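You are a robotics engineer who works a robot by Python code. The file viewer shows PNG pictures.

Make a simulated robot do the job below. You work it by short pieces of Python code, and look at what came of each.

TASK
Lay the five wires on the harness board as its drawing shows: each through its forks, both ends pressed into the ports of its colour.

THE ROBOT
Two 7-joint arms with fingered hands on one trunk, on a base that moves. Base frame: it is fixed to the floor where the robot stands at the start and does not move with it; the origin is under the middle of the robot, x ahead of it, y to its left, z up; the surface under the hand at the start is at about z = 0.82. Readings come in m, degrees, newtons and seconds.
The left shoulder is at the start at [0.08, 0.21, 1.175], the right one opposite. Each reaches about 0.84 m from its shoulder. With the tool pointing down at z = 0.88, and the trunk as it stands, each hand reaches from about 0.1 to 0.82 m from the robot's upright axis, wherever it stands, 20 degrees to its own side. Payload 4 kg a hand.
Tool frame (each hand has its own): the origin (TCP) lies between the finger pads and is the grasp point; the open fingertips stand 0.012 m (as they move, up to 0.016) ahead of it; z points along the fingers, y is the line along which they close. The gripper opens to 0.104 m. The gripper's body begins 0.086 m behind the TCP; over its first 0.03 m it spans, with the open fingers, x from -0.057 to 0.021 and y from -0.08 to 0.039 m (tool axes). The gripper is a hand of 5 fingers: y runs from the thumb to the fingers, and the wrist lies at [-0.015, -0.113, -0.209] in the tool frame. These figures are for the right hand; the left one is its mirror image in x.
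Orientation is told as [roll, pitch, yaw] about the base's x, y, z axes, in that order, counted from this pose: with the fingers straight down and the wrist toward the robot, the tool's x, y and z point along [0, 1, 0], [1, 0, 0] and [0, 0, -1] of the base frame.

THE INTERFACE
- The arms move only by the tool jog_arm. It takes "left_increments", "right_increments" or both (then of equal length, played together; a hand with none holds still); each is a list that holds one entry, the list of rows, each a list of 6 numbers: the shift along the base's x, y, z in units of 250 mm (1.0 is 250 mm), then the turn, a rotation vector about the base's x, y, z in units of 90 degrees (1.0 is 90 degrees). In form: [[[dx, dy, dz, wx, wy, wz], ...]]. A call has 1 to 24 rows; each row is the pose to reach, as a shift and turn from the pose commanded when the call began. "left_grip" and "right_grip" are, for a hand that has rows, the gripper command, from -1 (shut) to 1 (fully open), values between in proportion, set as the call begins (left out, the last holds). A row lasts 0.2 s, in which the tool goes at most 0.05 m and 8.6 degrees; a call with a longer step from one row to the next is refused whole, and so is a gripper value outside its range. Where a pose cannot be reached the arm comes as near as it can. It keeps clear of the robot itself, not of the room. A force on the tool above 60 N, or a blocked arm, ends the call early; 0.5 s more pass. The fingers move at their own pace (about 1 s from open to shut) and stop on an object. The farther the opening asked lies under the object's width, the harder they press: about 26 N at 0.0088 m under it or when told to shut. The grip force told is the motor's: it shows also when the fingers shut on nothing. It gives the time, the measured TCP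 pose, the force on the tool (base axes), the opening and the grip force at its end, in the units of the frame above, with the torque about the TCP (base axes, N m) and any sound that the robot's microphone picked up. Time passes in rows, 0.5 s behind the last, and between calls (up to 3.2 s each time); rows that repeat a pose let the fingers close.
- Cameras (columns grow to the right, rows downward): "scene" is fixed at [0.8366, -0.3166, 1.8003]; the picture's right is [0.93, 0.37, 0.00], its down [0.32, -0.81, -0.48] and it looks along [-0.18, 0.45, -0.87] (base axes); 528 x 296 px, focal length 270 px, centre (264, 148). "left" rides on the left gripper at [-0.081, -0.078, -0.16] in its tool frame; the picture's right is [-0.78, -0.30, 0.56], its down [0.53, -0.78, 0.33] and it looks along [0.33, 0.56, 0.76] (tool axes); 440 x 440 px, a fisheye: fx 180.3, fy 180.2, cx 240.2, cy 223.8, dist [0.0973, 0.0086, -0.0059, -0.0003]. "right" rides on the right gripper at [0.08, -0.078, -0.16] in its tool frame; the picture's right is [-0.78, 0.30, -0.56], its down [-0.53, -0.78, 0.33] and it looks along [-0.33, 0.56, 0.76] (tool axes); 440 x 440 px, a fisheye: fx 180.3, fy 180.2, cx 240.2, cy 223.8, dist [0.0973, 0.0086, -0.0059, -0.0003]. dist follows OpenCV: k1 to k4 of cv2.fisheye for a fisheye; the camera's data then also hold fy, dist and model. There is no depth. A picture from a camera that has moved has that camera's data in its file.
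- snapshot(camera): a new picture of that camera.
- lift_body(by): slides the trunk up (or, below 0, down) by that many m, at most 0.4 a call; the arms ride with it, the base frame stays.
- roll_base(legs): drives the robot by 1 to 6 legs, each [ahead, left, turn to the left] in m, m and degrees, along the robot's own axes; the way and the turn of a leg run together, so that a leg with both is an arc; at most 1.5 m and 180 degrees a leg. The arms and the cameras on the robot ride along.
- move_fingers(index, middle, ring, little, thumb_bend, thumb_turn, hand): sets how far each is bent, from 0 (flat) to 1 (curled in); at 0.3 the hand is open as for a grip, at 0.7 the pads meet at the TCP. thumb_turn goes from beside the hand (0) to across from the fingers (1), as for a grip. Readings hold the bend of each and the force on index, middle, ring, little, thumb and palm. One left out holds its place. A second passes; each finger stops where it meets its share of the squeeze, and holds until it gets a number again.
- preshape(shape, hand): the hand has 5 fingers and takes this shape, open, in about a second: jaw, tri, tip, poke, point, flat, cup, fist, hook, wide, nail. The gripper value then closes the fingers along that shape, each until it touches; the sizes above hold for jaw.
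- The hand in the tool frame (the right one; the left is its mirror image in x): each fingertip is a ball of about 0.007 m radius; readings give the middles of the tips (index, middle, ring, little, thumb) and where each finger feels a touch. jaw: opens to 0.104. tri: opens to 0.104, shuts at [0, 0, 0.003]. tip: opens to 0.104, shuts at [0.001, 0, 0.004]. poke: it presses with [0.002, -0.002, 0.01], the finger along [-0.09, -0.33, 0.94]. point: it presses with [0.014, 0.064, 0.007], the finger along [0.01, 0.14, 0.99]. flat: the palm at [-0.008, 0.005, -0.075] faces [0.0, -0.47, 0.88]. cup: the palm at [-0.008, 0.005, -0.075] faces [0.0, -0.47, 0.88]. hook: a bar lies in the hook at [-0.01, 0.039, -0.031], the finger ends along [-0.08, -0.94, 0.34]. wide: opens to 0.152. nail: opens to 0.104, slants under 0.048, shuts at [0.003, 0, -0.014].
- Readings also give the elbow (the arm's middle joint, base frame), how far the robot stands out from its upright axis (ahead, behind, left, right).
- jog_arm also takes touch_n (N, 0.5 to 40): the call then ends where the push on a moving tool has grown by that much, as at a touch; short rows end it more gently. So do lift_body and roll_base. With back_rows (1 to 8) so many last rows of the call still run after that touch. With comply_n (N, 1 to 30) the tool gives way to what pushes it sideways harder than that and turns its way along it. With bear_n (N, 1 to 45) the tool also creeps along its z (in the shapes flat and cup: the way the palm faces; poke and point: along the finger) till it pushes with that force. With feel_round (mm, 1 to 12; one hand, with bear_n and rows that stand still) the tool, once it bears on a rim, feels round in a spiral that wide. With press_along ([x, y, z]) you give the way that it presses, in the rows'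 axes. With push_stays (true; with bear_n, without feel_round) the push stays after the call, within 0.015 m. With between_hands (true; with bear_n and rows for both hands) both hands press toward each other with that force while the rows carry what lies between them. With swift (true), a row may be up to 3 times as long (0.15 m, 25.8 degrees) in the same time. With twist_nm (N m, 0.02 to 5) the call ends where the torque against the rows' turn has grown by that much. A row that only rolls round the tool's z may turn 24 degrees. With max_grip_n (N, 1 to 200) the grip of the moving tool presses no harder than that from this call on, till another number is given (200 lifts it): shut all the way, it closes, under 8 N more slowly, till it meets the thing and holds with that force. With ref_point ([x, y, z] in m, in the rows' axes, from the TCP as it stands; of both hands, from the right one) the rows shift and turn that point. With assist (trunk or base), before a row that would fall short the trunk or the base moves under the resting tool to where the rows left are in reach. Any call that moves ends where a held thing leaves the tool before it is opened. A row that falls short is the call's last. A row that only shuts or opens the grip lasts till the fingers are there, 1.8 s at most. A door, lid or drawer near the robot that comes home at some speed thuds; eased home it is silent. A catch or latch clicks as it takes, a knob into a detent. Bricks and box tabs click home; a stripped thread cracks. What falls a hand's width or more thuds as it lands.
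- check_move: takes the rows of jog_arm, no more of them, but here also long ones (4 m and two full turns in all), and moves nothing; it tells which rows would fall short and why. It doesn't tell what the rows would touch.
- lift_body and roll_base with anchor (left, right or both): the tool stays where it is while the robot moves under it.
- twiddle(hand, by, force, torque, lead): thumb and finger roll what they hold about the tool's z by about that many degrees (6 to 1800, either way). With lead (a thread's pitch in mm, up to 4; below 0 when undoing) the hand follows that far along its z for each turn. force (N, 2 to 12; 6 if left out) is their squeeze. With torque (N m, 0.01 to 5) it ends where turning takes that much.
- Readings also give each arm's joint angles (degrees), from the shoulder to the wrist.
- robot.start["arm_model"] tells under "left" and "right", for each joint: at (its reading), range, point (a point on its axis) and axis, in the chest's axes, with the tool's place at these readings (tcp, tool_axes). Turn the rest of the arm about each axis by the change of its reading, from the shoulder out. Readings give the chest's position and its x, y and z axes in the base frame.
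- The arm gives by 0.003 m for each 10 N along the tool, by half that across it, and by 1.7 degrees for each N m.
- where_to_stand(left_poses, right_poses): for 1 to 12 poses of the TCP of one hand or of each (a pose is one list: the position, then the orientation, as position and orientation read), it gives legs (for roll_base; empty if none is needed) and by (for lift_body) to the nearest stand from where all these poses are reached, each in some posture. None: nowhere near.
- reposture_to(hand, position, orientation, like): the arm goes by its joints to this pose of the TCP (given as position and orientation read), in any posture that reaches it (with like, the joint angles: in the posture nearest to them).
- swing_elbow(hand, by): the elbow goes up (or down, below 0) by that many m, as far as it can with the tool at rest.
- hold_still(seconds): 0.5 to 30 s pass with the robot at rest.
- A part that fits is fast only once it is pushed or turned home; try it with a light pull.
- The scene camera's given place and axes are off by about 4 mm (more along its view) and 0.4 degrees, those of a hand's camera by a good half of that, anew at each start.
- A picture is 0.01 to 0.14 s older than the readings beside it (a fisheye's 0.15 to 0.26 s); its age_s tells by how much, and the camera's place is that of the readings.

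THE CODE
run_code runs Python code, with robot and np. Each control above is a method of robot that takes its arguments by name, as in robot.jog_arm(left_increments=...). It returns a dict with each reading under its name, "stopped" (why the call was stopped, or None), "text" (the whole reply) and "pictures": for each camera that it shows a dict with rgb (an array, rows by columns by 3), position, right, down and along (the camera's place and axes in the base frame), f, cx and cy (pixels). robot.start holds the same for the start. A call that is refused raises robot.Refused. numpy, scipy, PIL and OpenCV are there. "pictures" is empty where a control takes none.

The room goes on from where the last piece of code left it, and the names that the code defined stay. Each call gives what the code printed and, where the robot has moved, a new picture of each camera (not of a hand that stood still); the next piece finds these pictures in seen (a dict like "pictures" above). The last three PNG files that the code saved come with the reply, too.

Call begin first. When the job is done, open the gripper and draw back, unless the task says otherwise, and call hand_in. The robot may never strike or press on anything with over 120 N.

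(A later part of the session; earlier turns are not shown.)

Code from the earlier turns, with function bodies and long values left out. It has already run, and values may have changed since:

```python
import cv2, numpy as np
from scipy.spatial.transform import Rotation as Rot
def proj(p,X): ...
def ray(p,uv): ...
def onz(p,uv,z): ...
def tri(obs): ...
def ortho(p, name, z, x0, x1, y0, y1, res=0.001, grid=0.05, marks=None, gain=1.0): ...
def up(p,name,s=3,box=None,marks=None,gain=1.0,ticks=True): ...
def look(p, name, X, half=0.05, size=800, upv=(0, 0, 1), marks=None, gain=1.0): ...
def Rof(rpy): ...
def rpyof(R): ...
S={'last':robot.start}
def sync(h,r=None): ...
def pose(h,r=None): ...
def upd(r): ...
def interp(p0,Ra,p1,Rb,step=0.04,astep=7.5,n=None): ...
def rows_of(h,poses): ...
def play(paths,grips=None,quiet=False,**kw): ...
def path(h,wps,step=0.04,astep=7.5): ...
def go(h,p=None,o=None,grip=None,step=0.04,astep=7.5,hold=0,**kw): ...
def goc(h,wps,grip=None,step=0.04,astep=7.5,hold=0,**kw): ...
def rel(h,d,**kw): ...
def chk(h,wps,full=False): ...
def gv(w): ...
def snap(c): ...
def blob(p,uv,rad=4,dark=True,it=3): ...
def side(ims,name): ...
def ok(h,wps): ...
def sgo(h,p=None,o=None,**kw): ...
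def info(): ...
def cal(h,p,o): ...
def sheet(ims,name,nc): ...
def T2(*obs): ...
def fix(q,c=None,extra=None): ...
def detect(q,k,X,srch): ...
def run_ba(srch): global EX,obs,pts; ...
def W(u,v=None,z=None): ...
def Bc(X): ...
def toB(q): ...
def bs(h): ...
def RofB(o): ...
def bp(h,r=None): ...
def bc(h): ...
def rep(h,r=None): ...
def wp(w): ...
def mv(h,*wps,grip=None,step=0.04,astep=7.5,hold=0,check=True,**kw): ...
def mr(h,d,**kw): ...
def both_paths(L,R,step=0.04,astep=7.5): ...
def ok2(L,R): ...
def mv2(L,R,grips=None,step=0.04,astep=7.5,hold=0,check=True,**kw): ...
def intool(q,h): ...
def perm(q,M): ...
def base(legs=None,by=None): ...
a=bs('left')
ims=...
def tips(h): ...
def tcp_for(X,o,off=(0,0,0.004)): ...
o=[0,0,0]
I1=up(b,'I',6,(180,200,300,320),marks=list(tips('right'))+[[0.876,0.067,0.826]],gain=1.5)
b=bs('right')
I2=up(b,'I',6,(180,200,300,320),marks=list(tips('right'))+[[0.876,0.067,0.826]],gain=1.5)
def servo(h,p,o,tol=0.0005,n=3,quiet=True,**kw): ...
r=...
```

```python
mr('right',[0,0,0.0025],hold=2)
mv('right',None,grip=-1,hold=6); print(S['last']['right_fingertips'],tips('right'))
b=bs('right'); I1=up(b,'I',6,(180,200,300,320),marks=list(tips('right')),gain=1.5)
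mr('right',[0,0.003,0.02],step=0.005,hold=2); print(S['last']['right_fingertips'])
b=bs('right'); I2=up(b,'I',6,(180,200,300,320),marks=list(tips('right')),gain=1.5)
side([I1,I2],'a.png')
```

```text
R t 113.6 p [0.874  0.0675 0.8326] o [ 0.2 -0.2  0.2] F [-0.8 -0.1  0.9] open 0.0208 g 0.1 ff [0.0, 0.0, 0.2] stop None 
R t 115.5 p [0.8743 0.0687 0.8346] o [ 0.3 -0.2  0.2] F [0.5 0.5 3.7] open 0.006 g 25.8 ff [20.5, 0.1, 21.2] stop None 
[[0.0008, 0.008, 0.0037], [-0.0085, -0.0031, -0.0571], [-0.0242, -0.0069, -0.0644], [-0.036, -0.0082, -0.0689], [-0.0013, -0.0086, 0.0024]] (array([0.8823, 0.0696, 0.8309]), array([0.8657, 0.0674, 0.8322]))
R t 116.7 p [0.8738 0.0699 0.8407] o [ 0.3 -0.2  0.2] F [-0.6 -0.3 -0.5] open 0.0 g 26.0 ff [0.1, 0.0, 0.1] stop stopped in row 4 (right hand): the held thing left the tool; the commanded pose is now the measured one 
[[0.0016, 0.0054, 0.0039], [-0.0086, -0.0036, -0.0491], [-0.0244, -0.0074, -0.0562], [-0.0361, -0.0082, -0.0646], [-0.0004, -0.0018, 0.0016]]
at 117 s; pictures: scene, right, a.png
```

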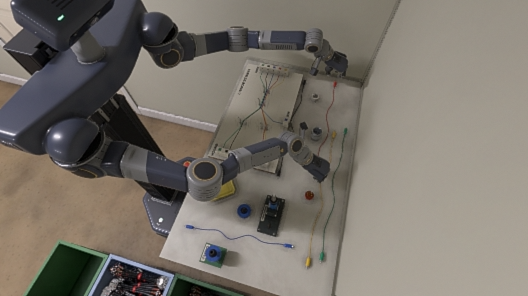

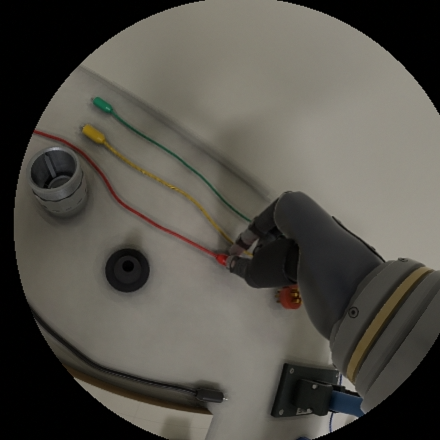

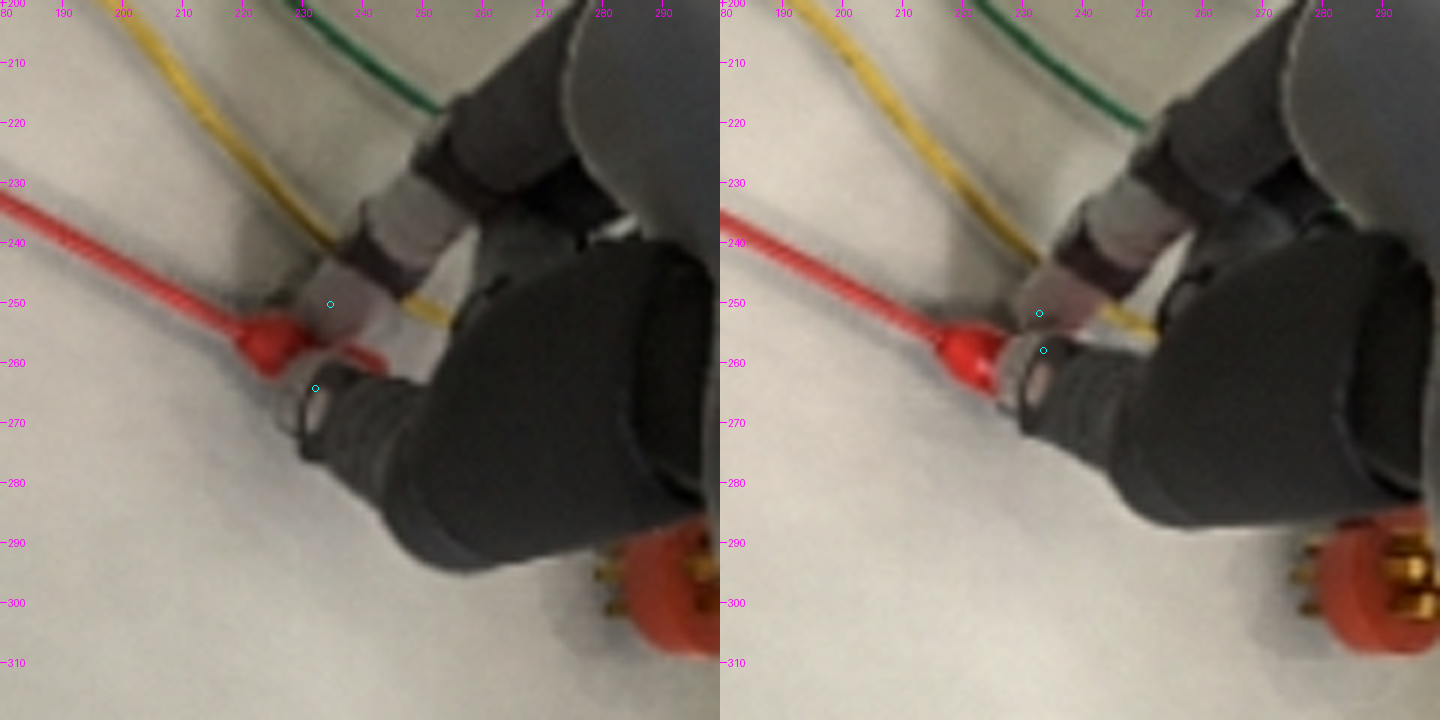

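```python
mr('right',[0,0,0.006],grip=gv(0.021),hold=5)
b=bs('right'); I0=ortho(b,'I',0.827,0.84,0.91,0.03,0.10,0.0001,0.01,gain=1.3); I0.save('b.png')
print(tips('right'))
```

```text
R t 118.1 p [0.8739 0.0694 0.8479] o [ 0.3 -0.2  0.2] F [-0.1 -0.3 -0.3] open 0.0193 g 0.1 ff [0.0, 0.0, 0.0] stop None 
(array([0.8909, 0.07  , 0.8442]), array([0.8563, 0.0703, 0.8453]))
at 118 s; pictures: scene, right, b.png
```

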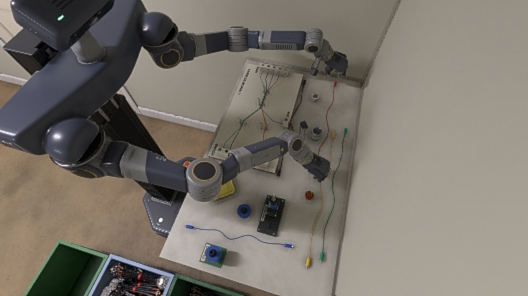

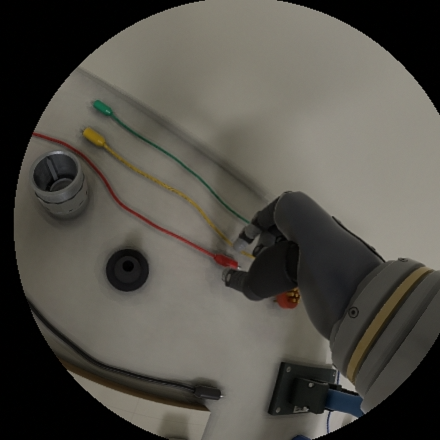

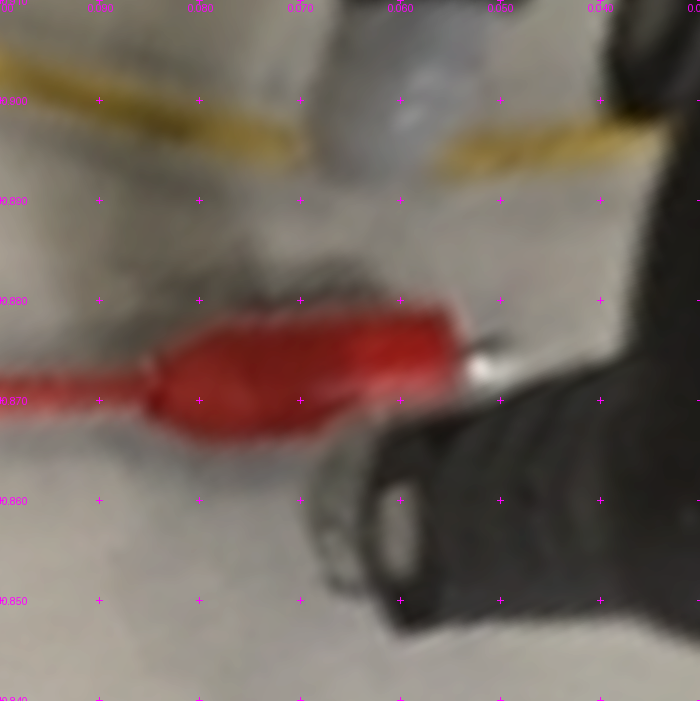

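```python
mr('right',[-0.0012,0,-0.0145],step=0.005,hold=2)
mv('right',None,hold=3,bear_n=3); print(tips('right'))
r=mv('right',None,grip=-1,hold=8,bear_n=3,max_grip_n=5); print(S['last']['right_fingertips'],tips('right'))
b=bs('right'); I1=up(b,'I',6,(180,200,300,320),marks=list(tips('right')),gain=1.5)
mr('right',[0,0.002,0.02],step=0.005,hold=2); print(S['last']['right_fingertips'])
b=bs('right'); I2=up(b,'I',6,(180,200,300,320),marks=list(tips('right')),gain=1.5)
side([I1,I2],'a.png')
```

```text
R t 119.2 p [0.872  0.069  0.8341] o [ 0.3 -0.2  0.2] F [ 0.6 -0.3  0. ] open 0.0193 g 0.1 ff [0.1, 0.1, 0.0] stop None 
R t 120.2 p [0.8726 0.0695 0.8335] o [ 0.3 -0.2  0.2] F [-0.4  0.3  3.2] open 0.0199 g 0.0 ff [0.3, 0.0, 3.3] stop None 
(array([0.8896, 0.0701, 0.8298]), array([0.855 , 0.0705, 0.8309]))
R t 122.2 p [0.8727 0.0691 0.8334] o [ 0.3 -0.2  0.2] F [0.6 0.1 2.9] open 0.009 g 4.7 ff [6.1, 0.1, 4.7] stop None 
[[0.0013, 0.0109, 0.004], [-0.0073, -0.0032, -0.0562], [-0.0245, -0.0048, -0.0635], [-0.0356, -0.0061, -0.0697], [0.0003, -0.012, 0.003]] (array([0.8836, 0.0705, 0.8294]), array([0.8607, 0.0694, 0.8304]))
R t 123.7 p [0.8726 0.0712 0.8458] o [ 0.3 -0.2  0.2] F [ 0.1 -0.1 -0.4] open 0.0002 g 5.3 ff [0.0, 0.0, 0.0] stop stopped in row 6 (right hand): the held thing left the tool; the commanded pose is now the measured one 
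[[0.0009, 0.0058, 0.005], [-0.0083, -0.0041, -0.0465], [-0.025, -0.0069, -0.0551], [-0.0366, -0.009, -0.0615], [0.0002, -0.0072, 0.0028]]
at 124 s; pictures: scene, right, a.png
```

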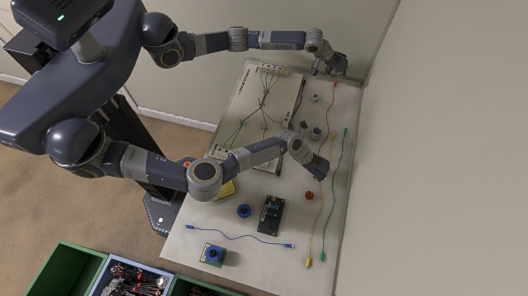

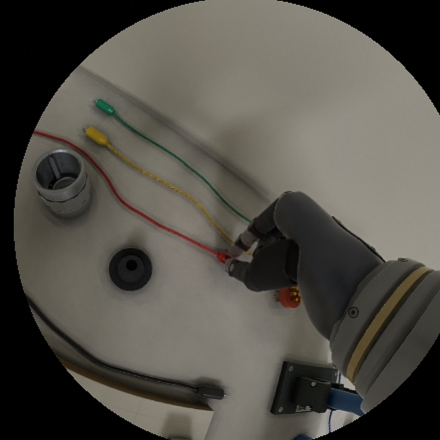

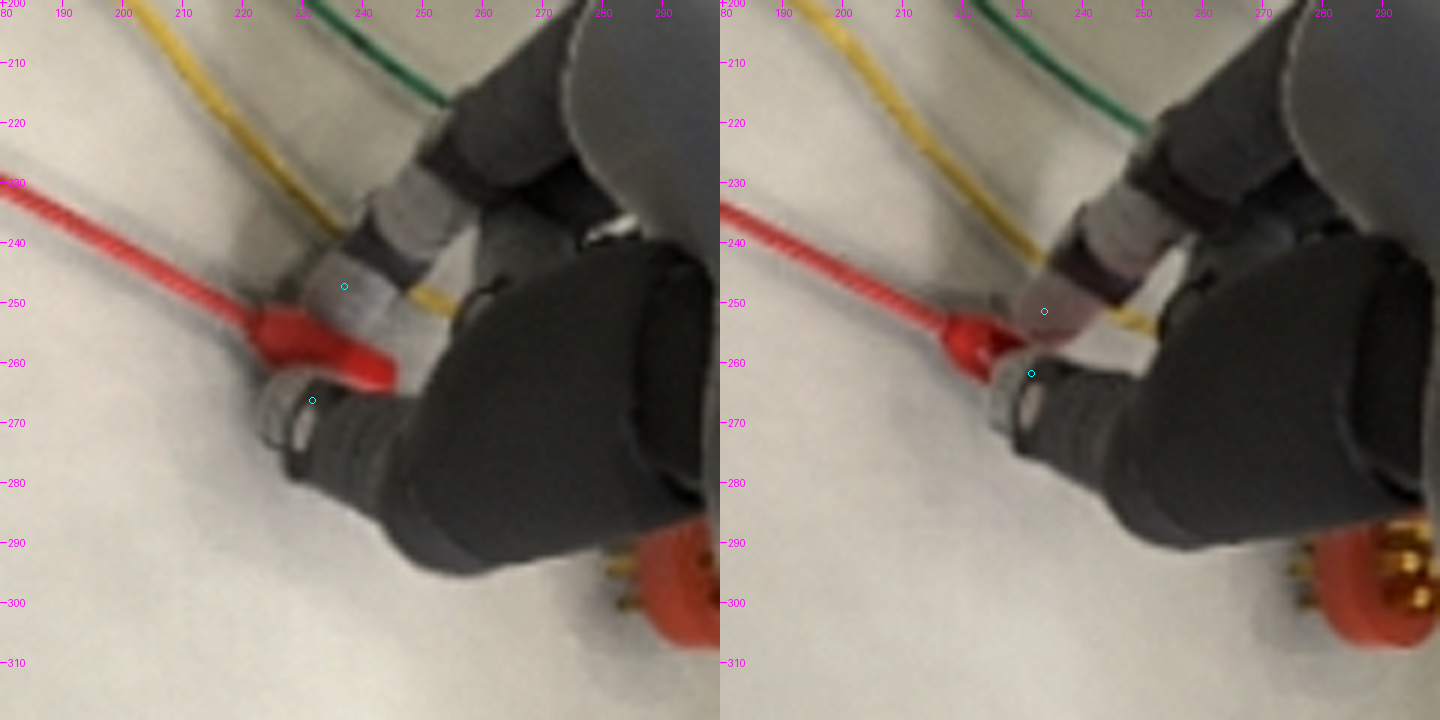

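```python
mr('right',[0,0,0.04],quiet=True)
upd(robot.preshape(shape='nail',hand='right'))
mv('right',None,grip=gv(0.022),hold=5); print(S['last']['right_fingertips'],S['last']['right_bend'])
b=bs('right'); I0=ortho(b,'I',0.826,0.84,0.91,0.03,0.10,0.0001,0.01,gain=1.3); I0.save('b.png')
print(tips('right'))
a=bs('left'); up(b,'a.png',6,(180,200,300,320),marks=list(tips('right')),gain=1.5)
```

```text
R t 128.7 p [0.8717 0.0712 0.8857] o [ 0.3 -0.2  0.2] F [-0.8  0.5  0.9] open 0.0234 g 0.2 ff [0.0, 0.0, 0.0] stop None 
[[0.0027, 0.0183, -0.014], [-0.0084, -0.0037, -0.0468], [-0.0249, -0.0072, -0.0548], [-0.036, -0.0078, -0.0619], [0.0013, -0.0188, -0.0161]] [0.72, 0.93, 0.95, 0.96, 0.5, 1.0]
(array([0.89  , 0.0739, 0.8998]), array([0.8529, 0.0723, 0.9017]))
at 129 s; pictures: scene, right, b.png, a.png
```

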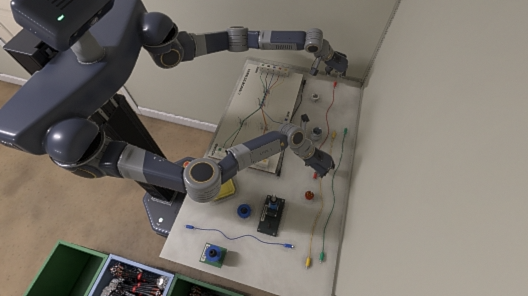

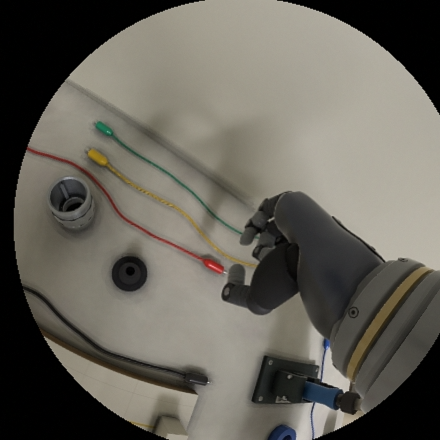

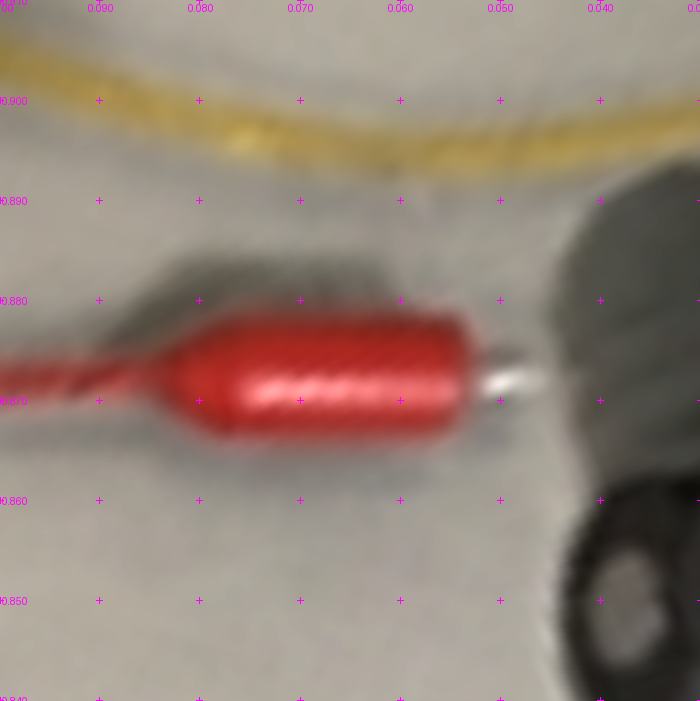

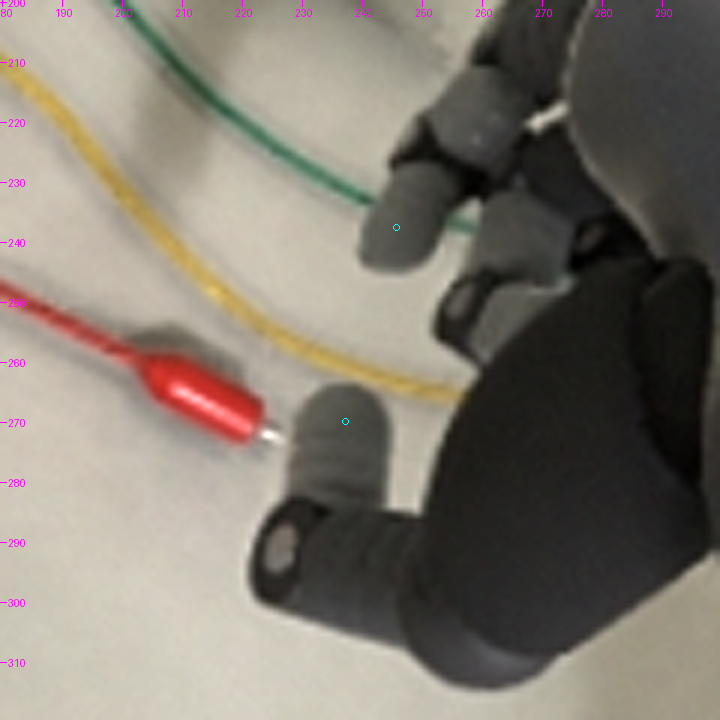

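```python
NOFF={'right':(0.003,0,-0.0145),'left':(-0.003,0,-0.0145)}
o=[0,0,0]
mv('right',(tcp_for([0.8722,0.068,0.845],o,NOFF['right']),o),step=0.02,hold=2); print(tips('right'))
mr('right',[0,0,-0.011],step=0.004,hold=1); print(tips('right'))
mv('right',None,hold=4,bear_n=3); print(tips('right'))
b=bs('right'); I0=up(b,'I',5,(180,200,300,320),marks=list(tips('right')),gain=1.5)
r=mv('right',None,grip=-1,hold=8,bear_n=3,max_grip_n=5); print(S['last']['right_fingertips'],tips('right'))
b=bs('right'); I1=up(b,'I',5,(180,200,300,320),marks=list(tips('right')),gain=1.5)
mr('right',[0,0.002,0.024],step=0.008,hold=2); print(S['last']['right_fingertips'])
b=bs('right'); I2=up(b,'I',5,(180,200,300,320),marks=list(tips('right')),gain=1.5)
side([I0,I1,I2],'a.png')
```

```text
R t 130.1 p [0.8712 0.0647 0.8303] o [ 0.2 -0.1  0.2] F [ 0.3  0.1 -0.1] open 0.0234 g 0.1 ff [0.1, 0.1, 0.1] stop None 
(array([0.8895, 0.0674, 0.8443]), array([0.8524, 0.0659, 0.8464]))
R t 131.0 p [0.8712 0.0642 0.8193] o [0.  0.2 0.1] F [-1.1  0.6 -0.2] open 0.0234 g 0.2 ff [0.0, 0.0, 0.1] stop None 
(array([0.8895, 0.0669, 0.8332]), array([0.8525, 0.0655, 0.8355]))
R t 132.4 p [0.8714 0.0655 0.8126] o [0.1 0.1 0.1] F [ 0.   0.2 -0.2] open 0.0235 g 0.1 ff [0.0, 0.1, 0.0] stop None 
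(array([0.8897, 0.0682, 0.8266]), array([0.8526, 0.0667, 0.8287]))
R t 136.0 p [0.8723 0.0656 0.8134] o [0.2 0.1 0.2] F [0.7 0.6 3.9] open 0.0065 g 4.9 ff [7.6, 0.0, 5.6] stop None 
[[0.0041, 0.0088, -0.0143], [-0.0078, -0.0032, -0.0574], [-0.0248, -0.0056, -0.0643], [-0.0361, -0.006, -0.0696], [0.0031, -0.0133, -0.016]] (array([0.8811, 0.0697, 0.8277]), array([0.8591, 0.0686, 0.8294]))
R t 137.5 p [0.8716 0.0675 0.8358] o [0.1 0.2 0.2] F [0.4 0.5 0.7] open 0.0062 g 5.1 ff [5.3, 0.1, 5.3] stop None 
[[0.0043, 0.0091, -0.0134], [-0.0078, -0.0032, -0.0574], [-0.0248, -0.0056, -0.0643], [-0.0361, -0.006, -0.0696], [0.0031, -0.0133, -0.016]]
at 138 s; pictures: scene, right, a.png
```

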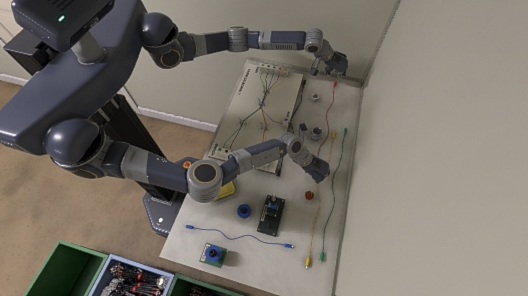

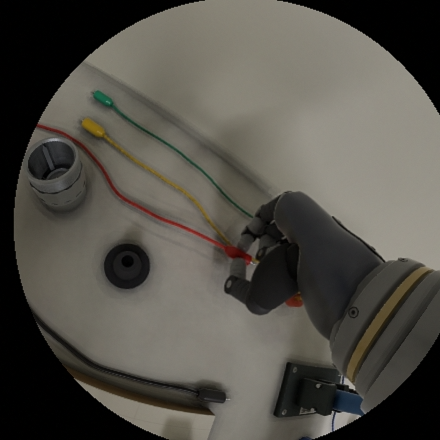

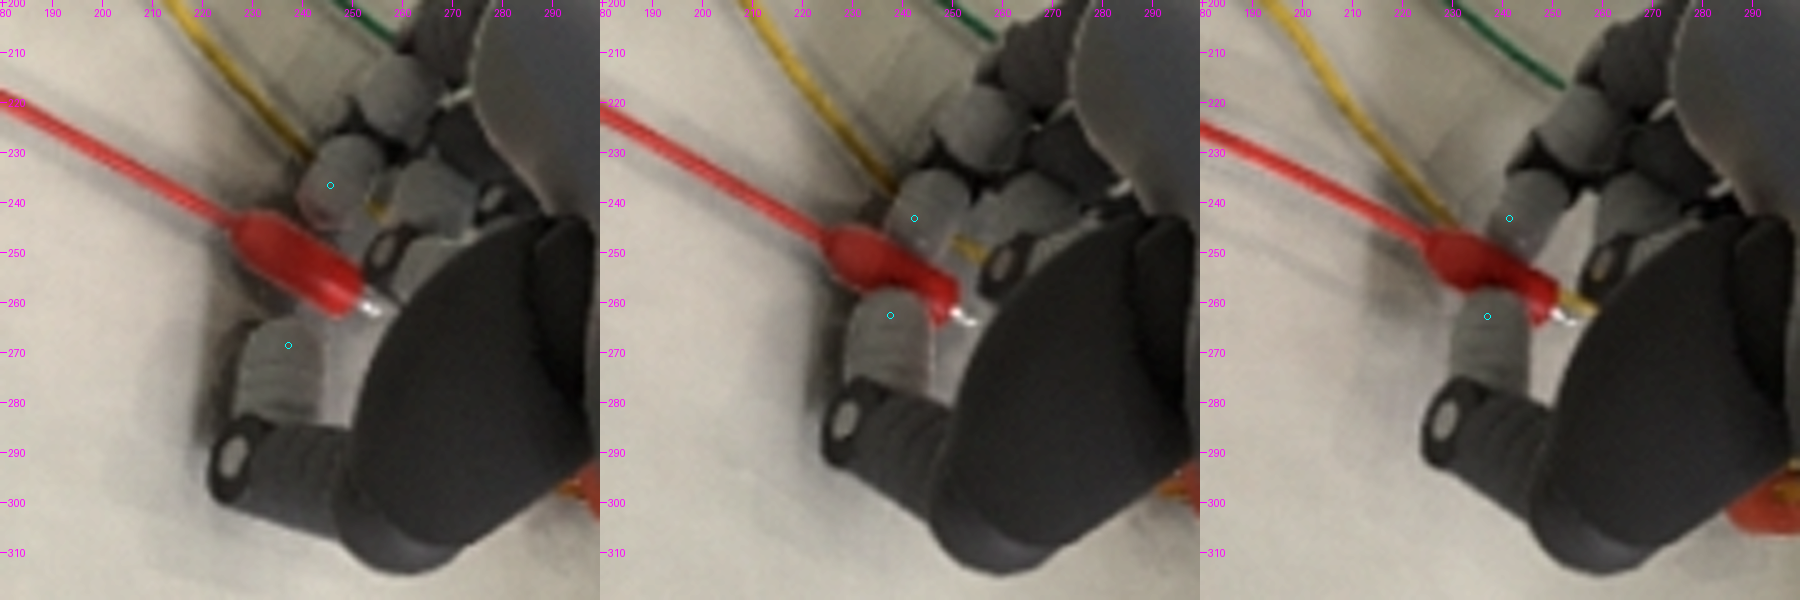

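```python
ims=[]
for g in (5,10,16):
    r=mv('right',None,grip=-1,hold=12,max_grip_n=g); print(S['last']['right_fingertips'][0],S['last']['right_fingertips'][4])
    b=bs('right'); ims.append(up(b,'I',8,(210,220,280,290),marks=list(tips('right')),gain=1.5))
    if r['stopped']: break
side(ims,'a.png')
```

```text
R t 140.3 p [0.8718 0.0673 0.8357] o [0.  0.1 0.2] F [ 0.2 -0.   0.3] open 0.0062 g 4.9 ff [5.2, 0.0, 5.3] stop None 
[0.0043, 0.0091, -0.0134] [0.0031, -0.0133, -0.016]
R t 143.0 p [0.8718 0.0673 0.8357] o [0.  0.1 0.2] F [ 0.9  0.8 -0.6] open 0.0048 g 10.1 ff [9.8, 0.0, 9.7] stop None 
[0.0048, 0.0079, -0.0126] [0.0031, -0.0133, -0.016]
R t 145.7 p [0.8718 0.0673 0.8357] o [0.  0.1 0.2] F [-0.2  0.2 -0.2] open 0.0046 g 16.1 ff [15.1, 0.1, 15.1] stop None 
[0.0035, 0.0089, -0.0126] [0.0037, -0.0122, -0.0156]
at 146 s; pictures: scene, a.png
```

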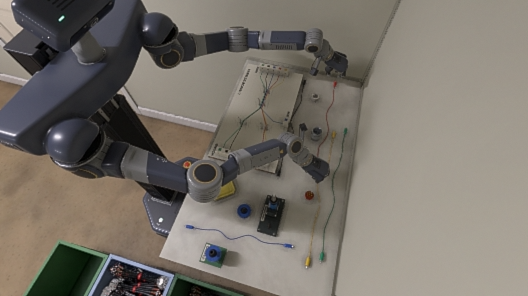

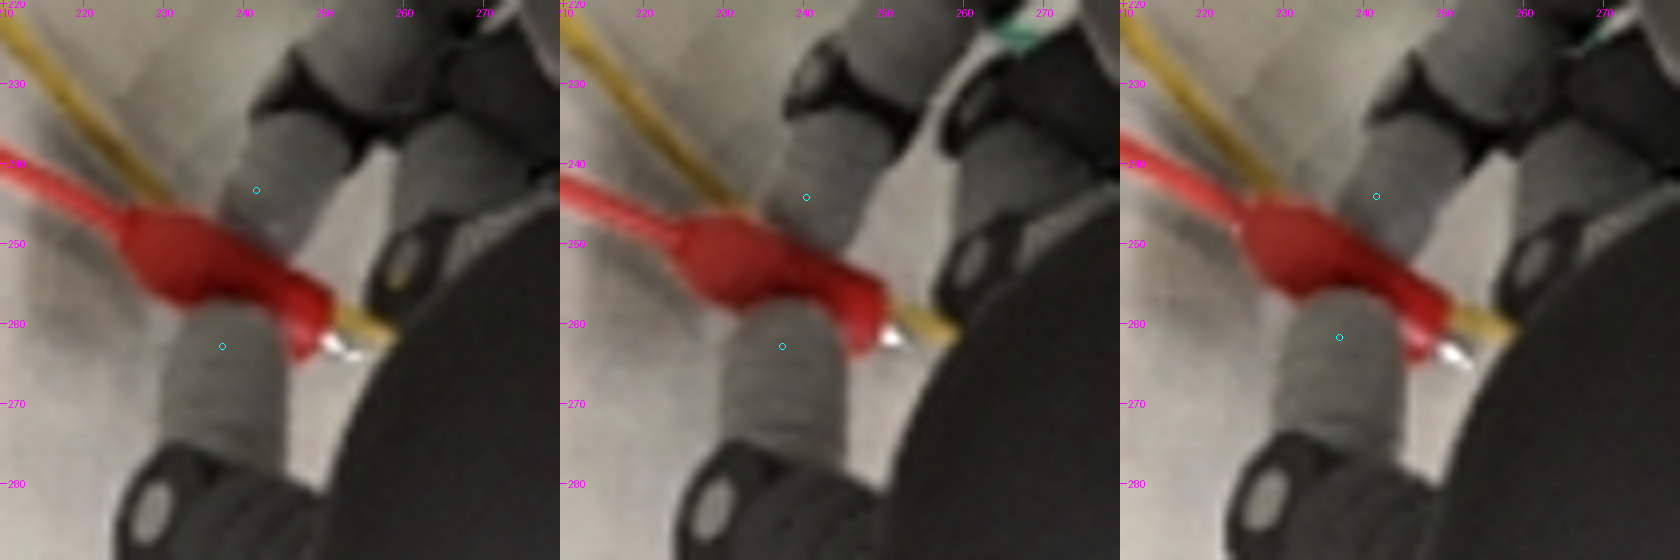

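```python
mv('right',None,grip=-1,hold=2,max_grip_n=10,quiet=True)
mv('right',[0.874,0.06,0.885],[0.874,0.005,0.90],step=0.012,hold=2)
mv('left',([0.86,0.49,0.92],[0,0,0]),quiet=True)
upd(robot.preshape(shape='nail',hand='left'))
mv('left',None,grip=gv(0.022),hold=5); print(S['last']['left_fingertips'],S['last']['left_bend']); info()
a=bs('left'); b=bs('right')
sheet([ortho(a,'I',0.826,0.82,0.92,0.44,0.58,0.00015,0.01,gain=1.4),up(b,'I',8,(210,220,280,290),gain=1.5)],'a.png',2)
```

```text
R t 150.2 p [0.8732 0.0043 0.8981] o [0.  0.1 0.2] F [ 0.5  0.3 -0.3] open 0.0039 g 9.8 ff [10.3, 0.0, 10.2] stop None 
L t 155.7 p [0.8592 0.4894 0.919 ] o [ 0.4 -0.1  0.1] F [0.1 0.1 0. ] open 0.0221 g 0.0 ff [0.0, 0.0, 0.1] stop None 
[[-0.0016, 0.0181, -0.0146], [0.0091, -0.0039, -0.0477], [0.0242, -0.0072, -0.0552], [0.037, -0.0084, -0.0624], [-0.0028, -0.019, -0.0154]] [0.72, 0.93, 0.95, 0.96, 0.5, 1.0]
   left_elbow [0.4154, 0.4773, 1.0784]
   right_elbow [0.5881, -0.1907, 1.1607]
   left_joint angles [47.2, 72.5, -53.5, 40.0, 60.8, -61.8, -17.6]
   right_joint angles [3.8, 85.5, -98.4, 50.7, 60.5, -57.3, 58.4]
   stands out [0.733, 0.27, 0.544, 0.318]
   robot x, y, heading [0.1885, 0.0246, 4.9]
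   chest position [0.1945, 0.0281, 1.1811]
   trunk travel left (down, up) [-0.555, 0.285]
at 156 s; pictures: scene, right, left, a.png
```

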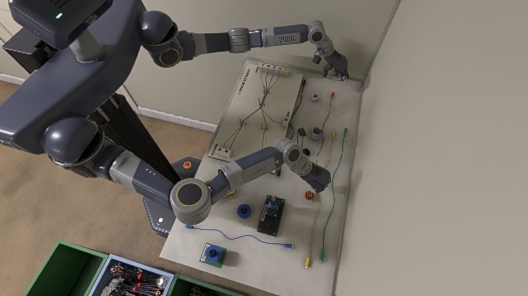

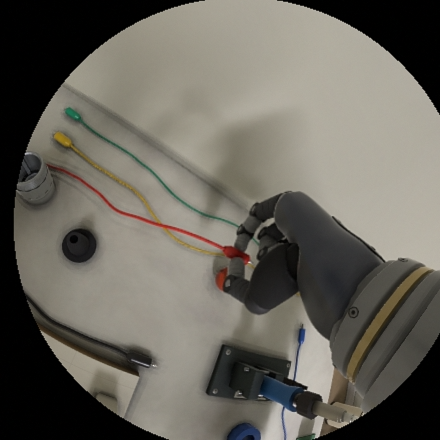

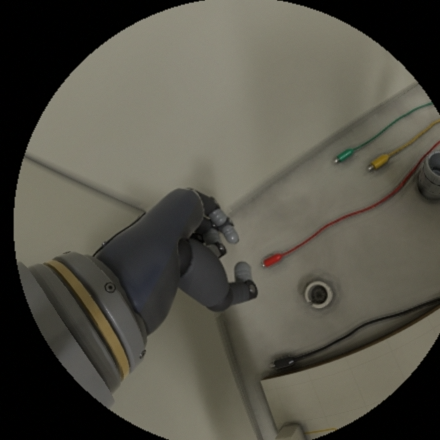

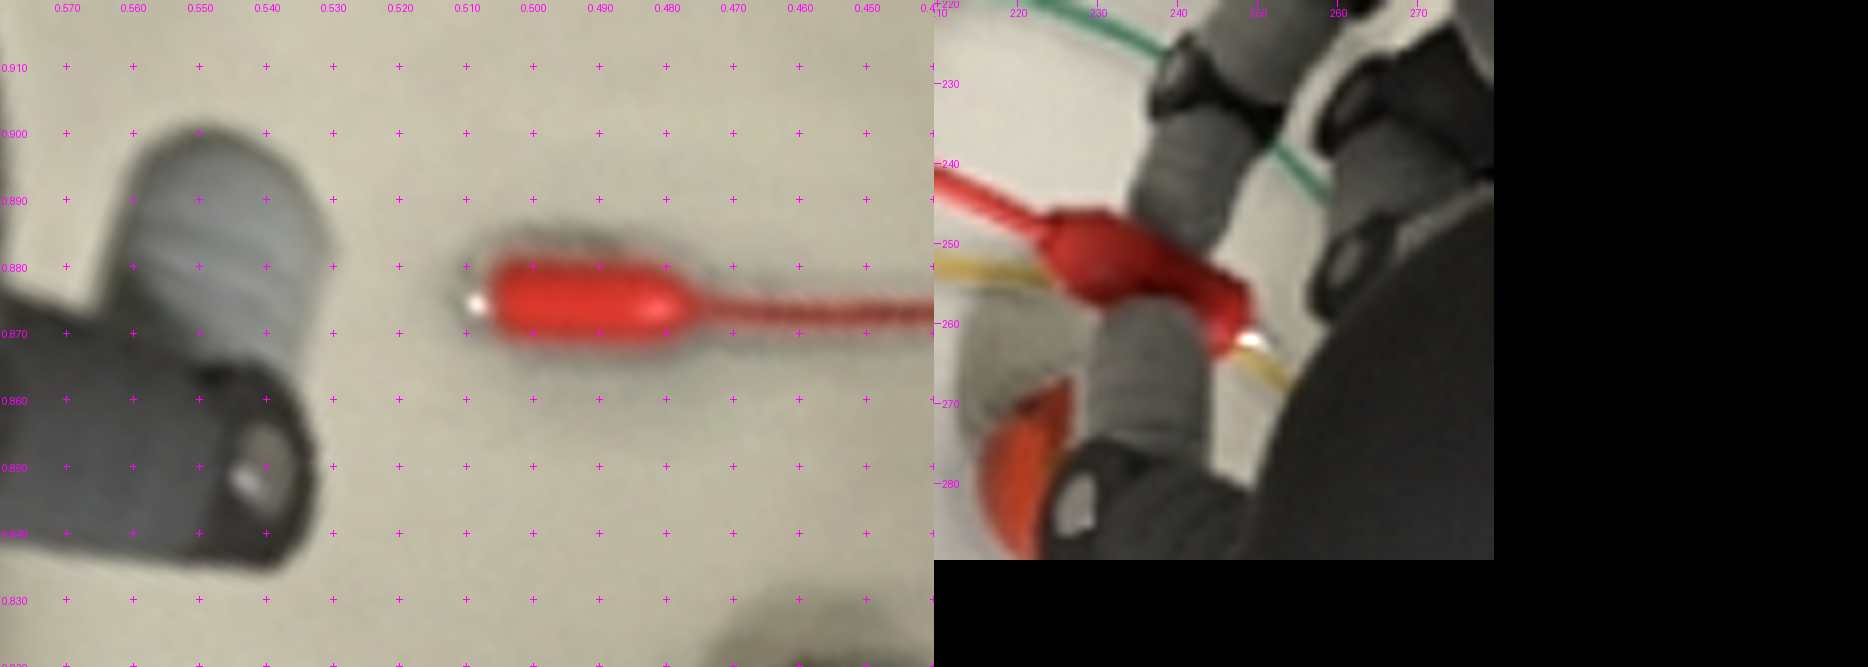

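```python
def own(h,s=8,gain=1.6,marks=None):
    q=bs(h); box=(210,220,280,290) if h=='right' else (200,220,270,290)
    return up(q,'I',s,box,marks=marks,gain=gain)
def nail_down(h,X,yaw=0,zt=0.820,pitch=0):
    o=[0,pitch,yaw]; X=np.array([X[0],X[1],zt+0.024])
    mv(h,(tcp_for(X,o,NOFF[h]),o),step=0.02,hold=2,quiet=True)
    t=tips(h); e=X-(t[0]+t[1])/2; e[2]=(zt+0.0115)-min(t[0][2],t[1][2]); print('  err',e)
    mr(h,e,step=0.004,hold=1,quiet=True,touch_n=4)
    mv(h,None,hold=4,bear_n=3); print('  tips',tips(h))
def nail_shut(h,lift=(0,0,0.016)):
    r=mv(h,None,grip=-1,hold=8,bear_n=3,max_grip_n=5); print('  tips',tips(h))
    r=mr(h,lift,step=0.008,hold=1)
    if not r['stopped']: mv(h,None,grip=-1,hold=3,max_grip_n=10)
nail_down('left',[0.8745,0.490],yaw=-2); I0=own('left')
nail_shut('left',(0,-0.002,0.016)); I1=own('left')
side([I0,I1],'a.png')
```

```text
err [ 0.0007 -0.001  -0.0126]
L t 160.1 p [0.8754 0.4909 0.812 ] o [ 0.2 -0.2 -1.6] F [-0.1  1.2  2.6] open 0.0223 g 0.1 ff [1.7, 0.1, 1.2] stop None 
  tips (array([0.8927, 0.4873, 0.8263]), array([0.8563, 0.4886, 0.8273]))
L t 162.5 p [0.8769 0.4923 0.8126] o [ 0.2 -0.2 -1.6] F [-0.6  1.   3. ] open 0.0086 g 4.9 ff [7.3, 0.1, 4.2] stop None 
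  tips (array([0.8865, 0.4887, 0.8272]), array([0.8632, 0.489 , 0.8287]))
L t 163.6 p [0.8744 0.4903 0.8271] o [ 0.2 -0.1 -1.6] F [ 0.1 -0.4 -1. ] open 0.008 g 5.3 ff [3.5, 0.1, 3.4] stop None 
L t 164.7 p [0.8742 0.4902 0.8269] o [ 0.1  0.  -1.8] F [-0.4  0.2 -0.2] open 0.006 g 10.3 ff [8.4, 0.1, 8.4] stop None
at 165 s; pictures: scene, left, a.png
```

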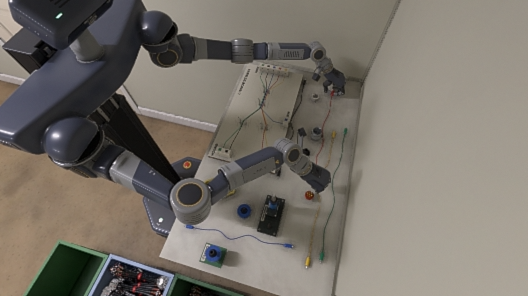

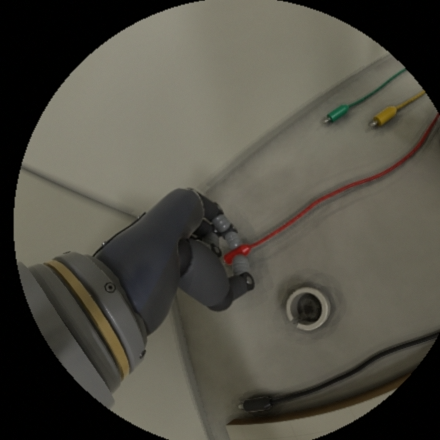

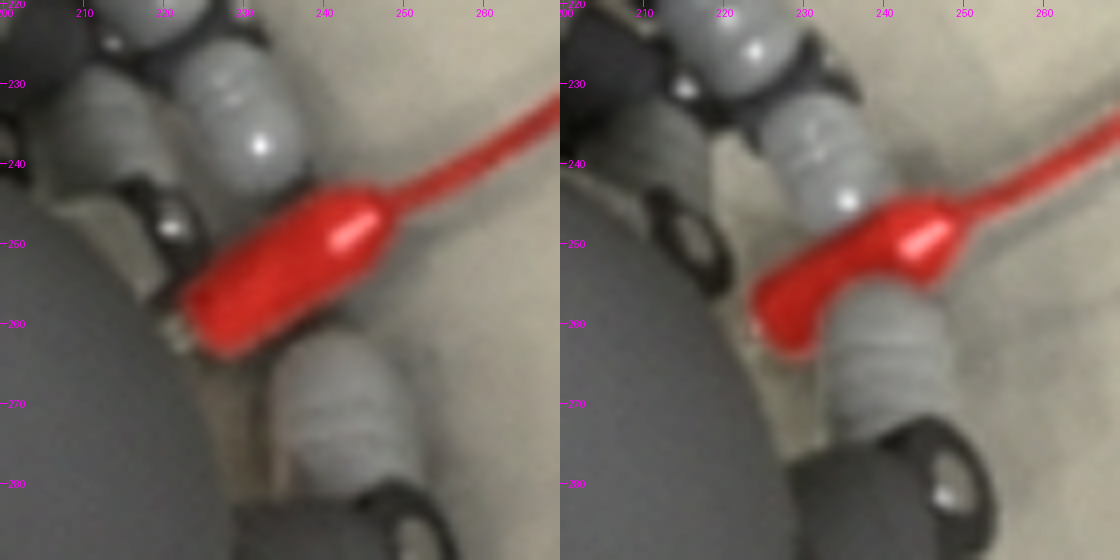

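```python
mv2([([0.874,0.49,0.90],[0,0,0]),[0.874,0.495,0.99]],[([0.874,0.015,0.92],[0,0,0]),[0.874,0.025,0.99]],step=0.02,hold=2)
a=bs('left'); b=bs('right'); s=bs('scene')
sheet([up(a,'I',2),up(b,'I',2)],'a.png',2)
```

```text
L t 167.4 p [0.8721 0.4941 0.9884] o [ 0.   0.3 -0.5] F [-0.2  0.  -0.9] open 0.0054 g 9.7 ff [8.7, 0.0, 8.8] stop None 
R t 167.4 p [0.8739 0.0255 0.9891] o [-0.3  0.1 -0.2] F [ 0.3  0.1 -0.5] open 0.0039 g 10.1 ff [10.2, 0.0, 10.2] stop None
at 168 s; pictures: scene, right, left, a.png
```

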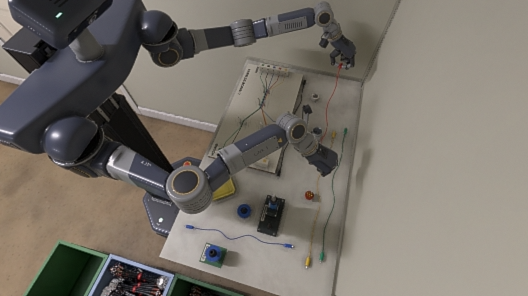

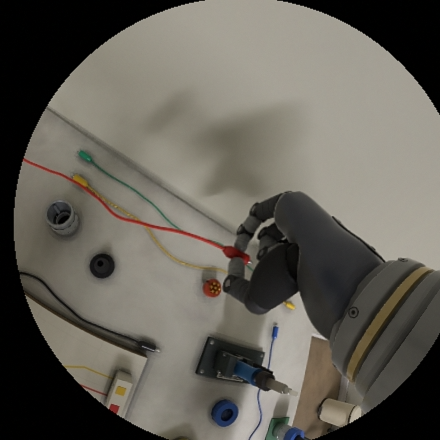

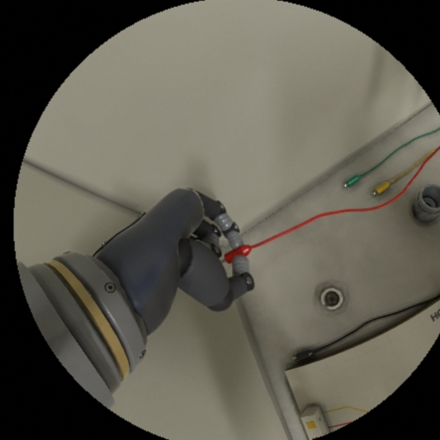

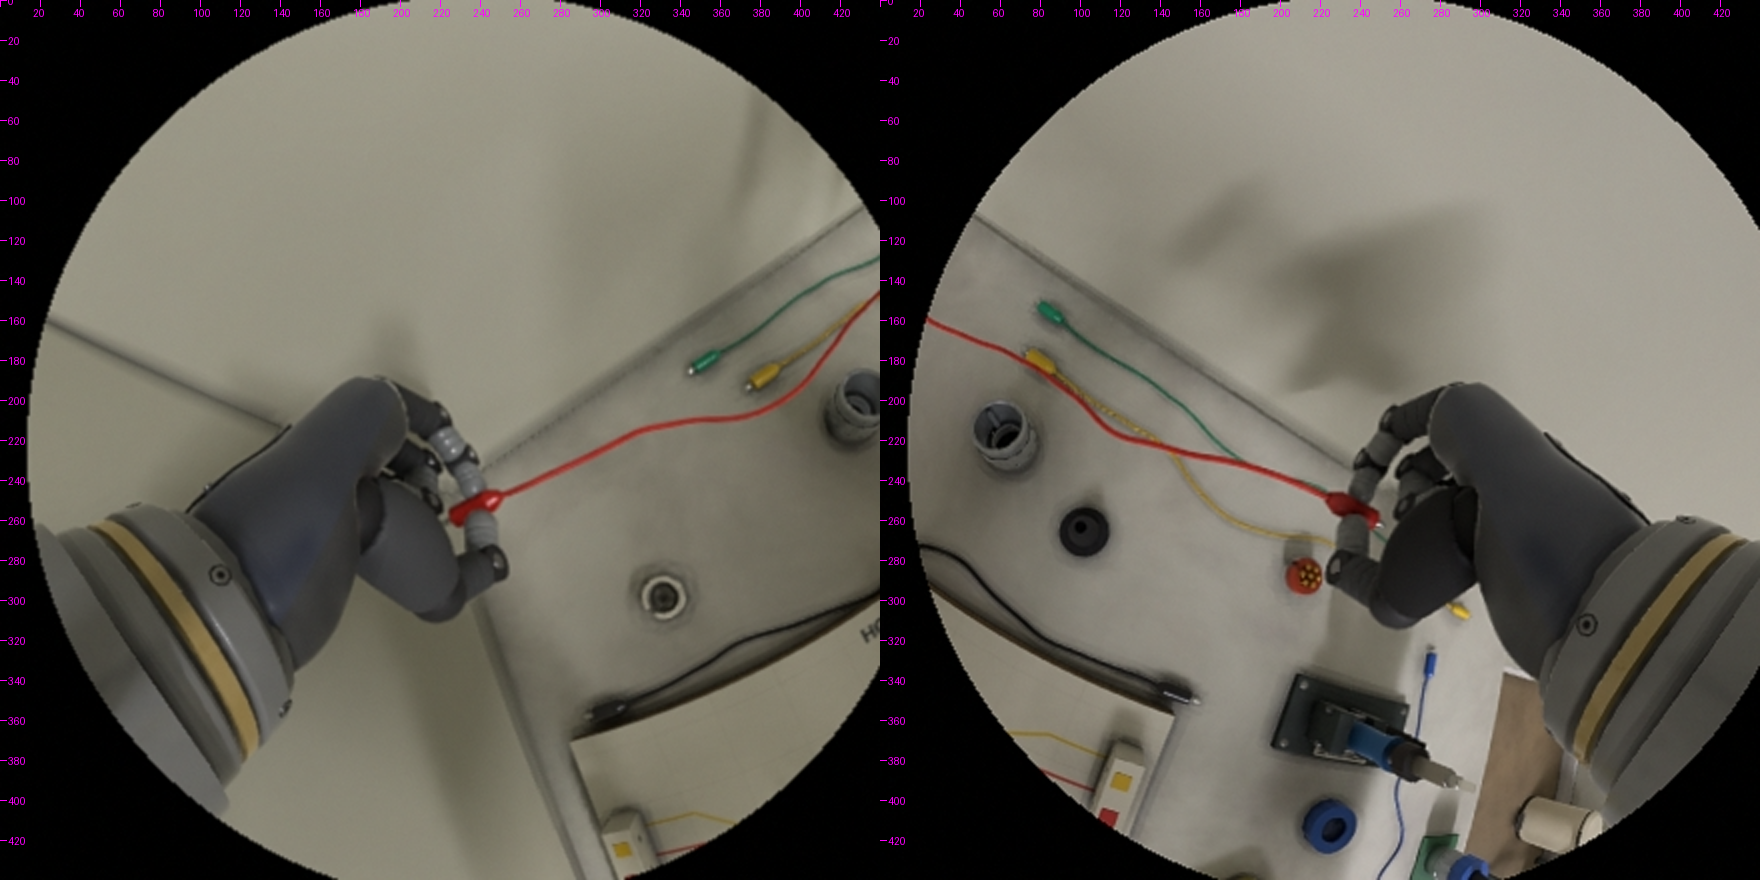

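```python
mv2([[0.80,0.505,0.99],[0.665,0.505,0.99]],[[0.80,0.04,0.99],[0.665,0.04,0.99]],step=0.025,hold=1); info()
base([[-0.08,0,0]],0.03); rep('left'); rep('right'); info()
a=bs('left'); b=bs('right'); s=bs('scene')
sheet([up(a,'I',2),up(b,'I',2)],'a.png',2); up(s,'b.png',6,(190,40,340,200))
```

```text
L t 171.0 p [0.6644 0.5027 0.9876] o [ 0.   0.3 -0.5] F [ 0.   0.1 -0.5] open 0.0055 g 10.1 ff [9.4, 0.0, 9.4] stop None 
R t 171.0 p [0.6633 0.0393 0.9888] o [-0.3  0.1 -0.2] F [ 0.1 -0.  -0.4] open 0.0039 g 10.0 ff [10.2, 0.1, 10.2] stop None 
   left_elbow [0.2592, 0.5017, 1.0287]
   right_elbow [0.577, -0.2202, 1.2279]
   left_joint angles [79.8, 61.7, -50.4, 87.5, 62.0, -86.7, -11.7]
   right_joint angles [10.4, 99.0, -93.7, 99.6, 61.1, -85.2, 91.8]
   stands out [0.524, 0.27, 0.558, 0.338]
   robot x, y, heading [0.1885, 0.0246, 4.9]
   chest position [0.1938, 0.0285, 1.1814]
   trunk travel left (down, up) [-0.555, 0.285]
roll None [0.1107, 0.0153, 5.0]
lift None [0.1142, 0.0228, 1.2108]
L t 174.2 p [0.5843 0.5047 1.0178] o [ 0.   0.3 -0.5] F [-0.1  0.5  0.1] open 0.0056 g 10.1 ff [9.3, 0.0, 9.4] stop None 
R t 174.2 p [0.5826 0.0392 1.0194] o [-0.3  0.2 -0.2] F [-0.5  0.5  0.6] open 0.0039 g 10.0 ff [10.2, 0.0, 10.2] stop None 
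   left_elbow [0.1813, 0.4935, 1.0591]
   right_elbow [0.505, -0.2288, 1.261]
   left_joint angles [79.8, 61.5, -50.4, 87.4, 61.8, -86.6, -11.9]
   right_joint angles [10.3, 98.7, -93.7, 99.5, 60.9, -85.3, 91.7]
   stands out [0.524, 0.27, 0.559, 0.337]
   robot x, y, heading [0.1109, 0.0153, 5.0]
   chest position [0.1142, 0.0228, 1.2108]
   trunk travel left (down, up) [-0.586, 0.254]
at 175 s; pictures: scene, right, left, a.png, b.png
```

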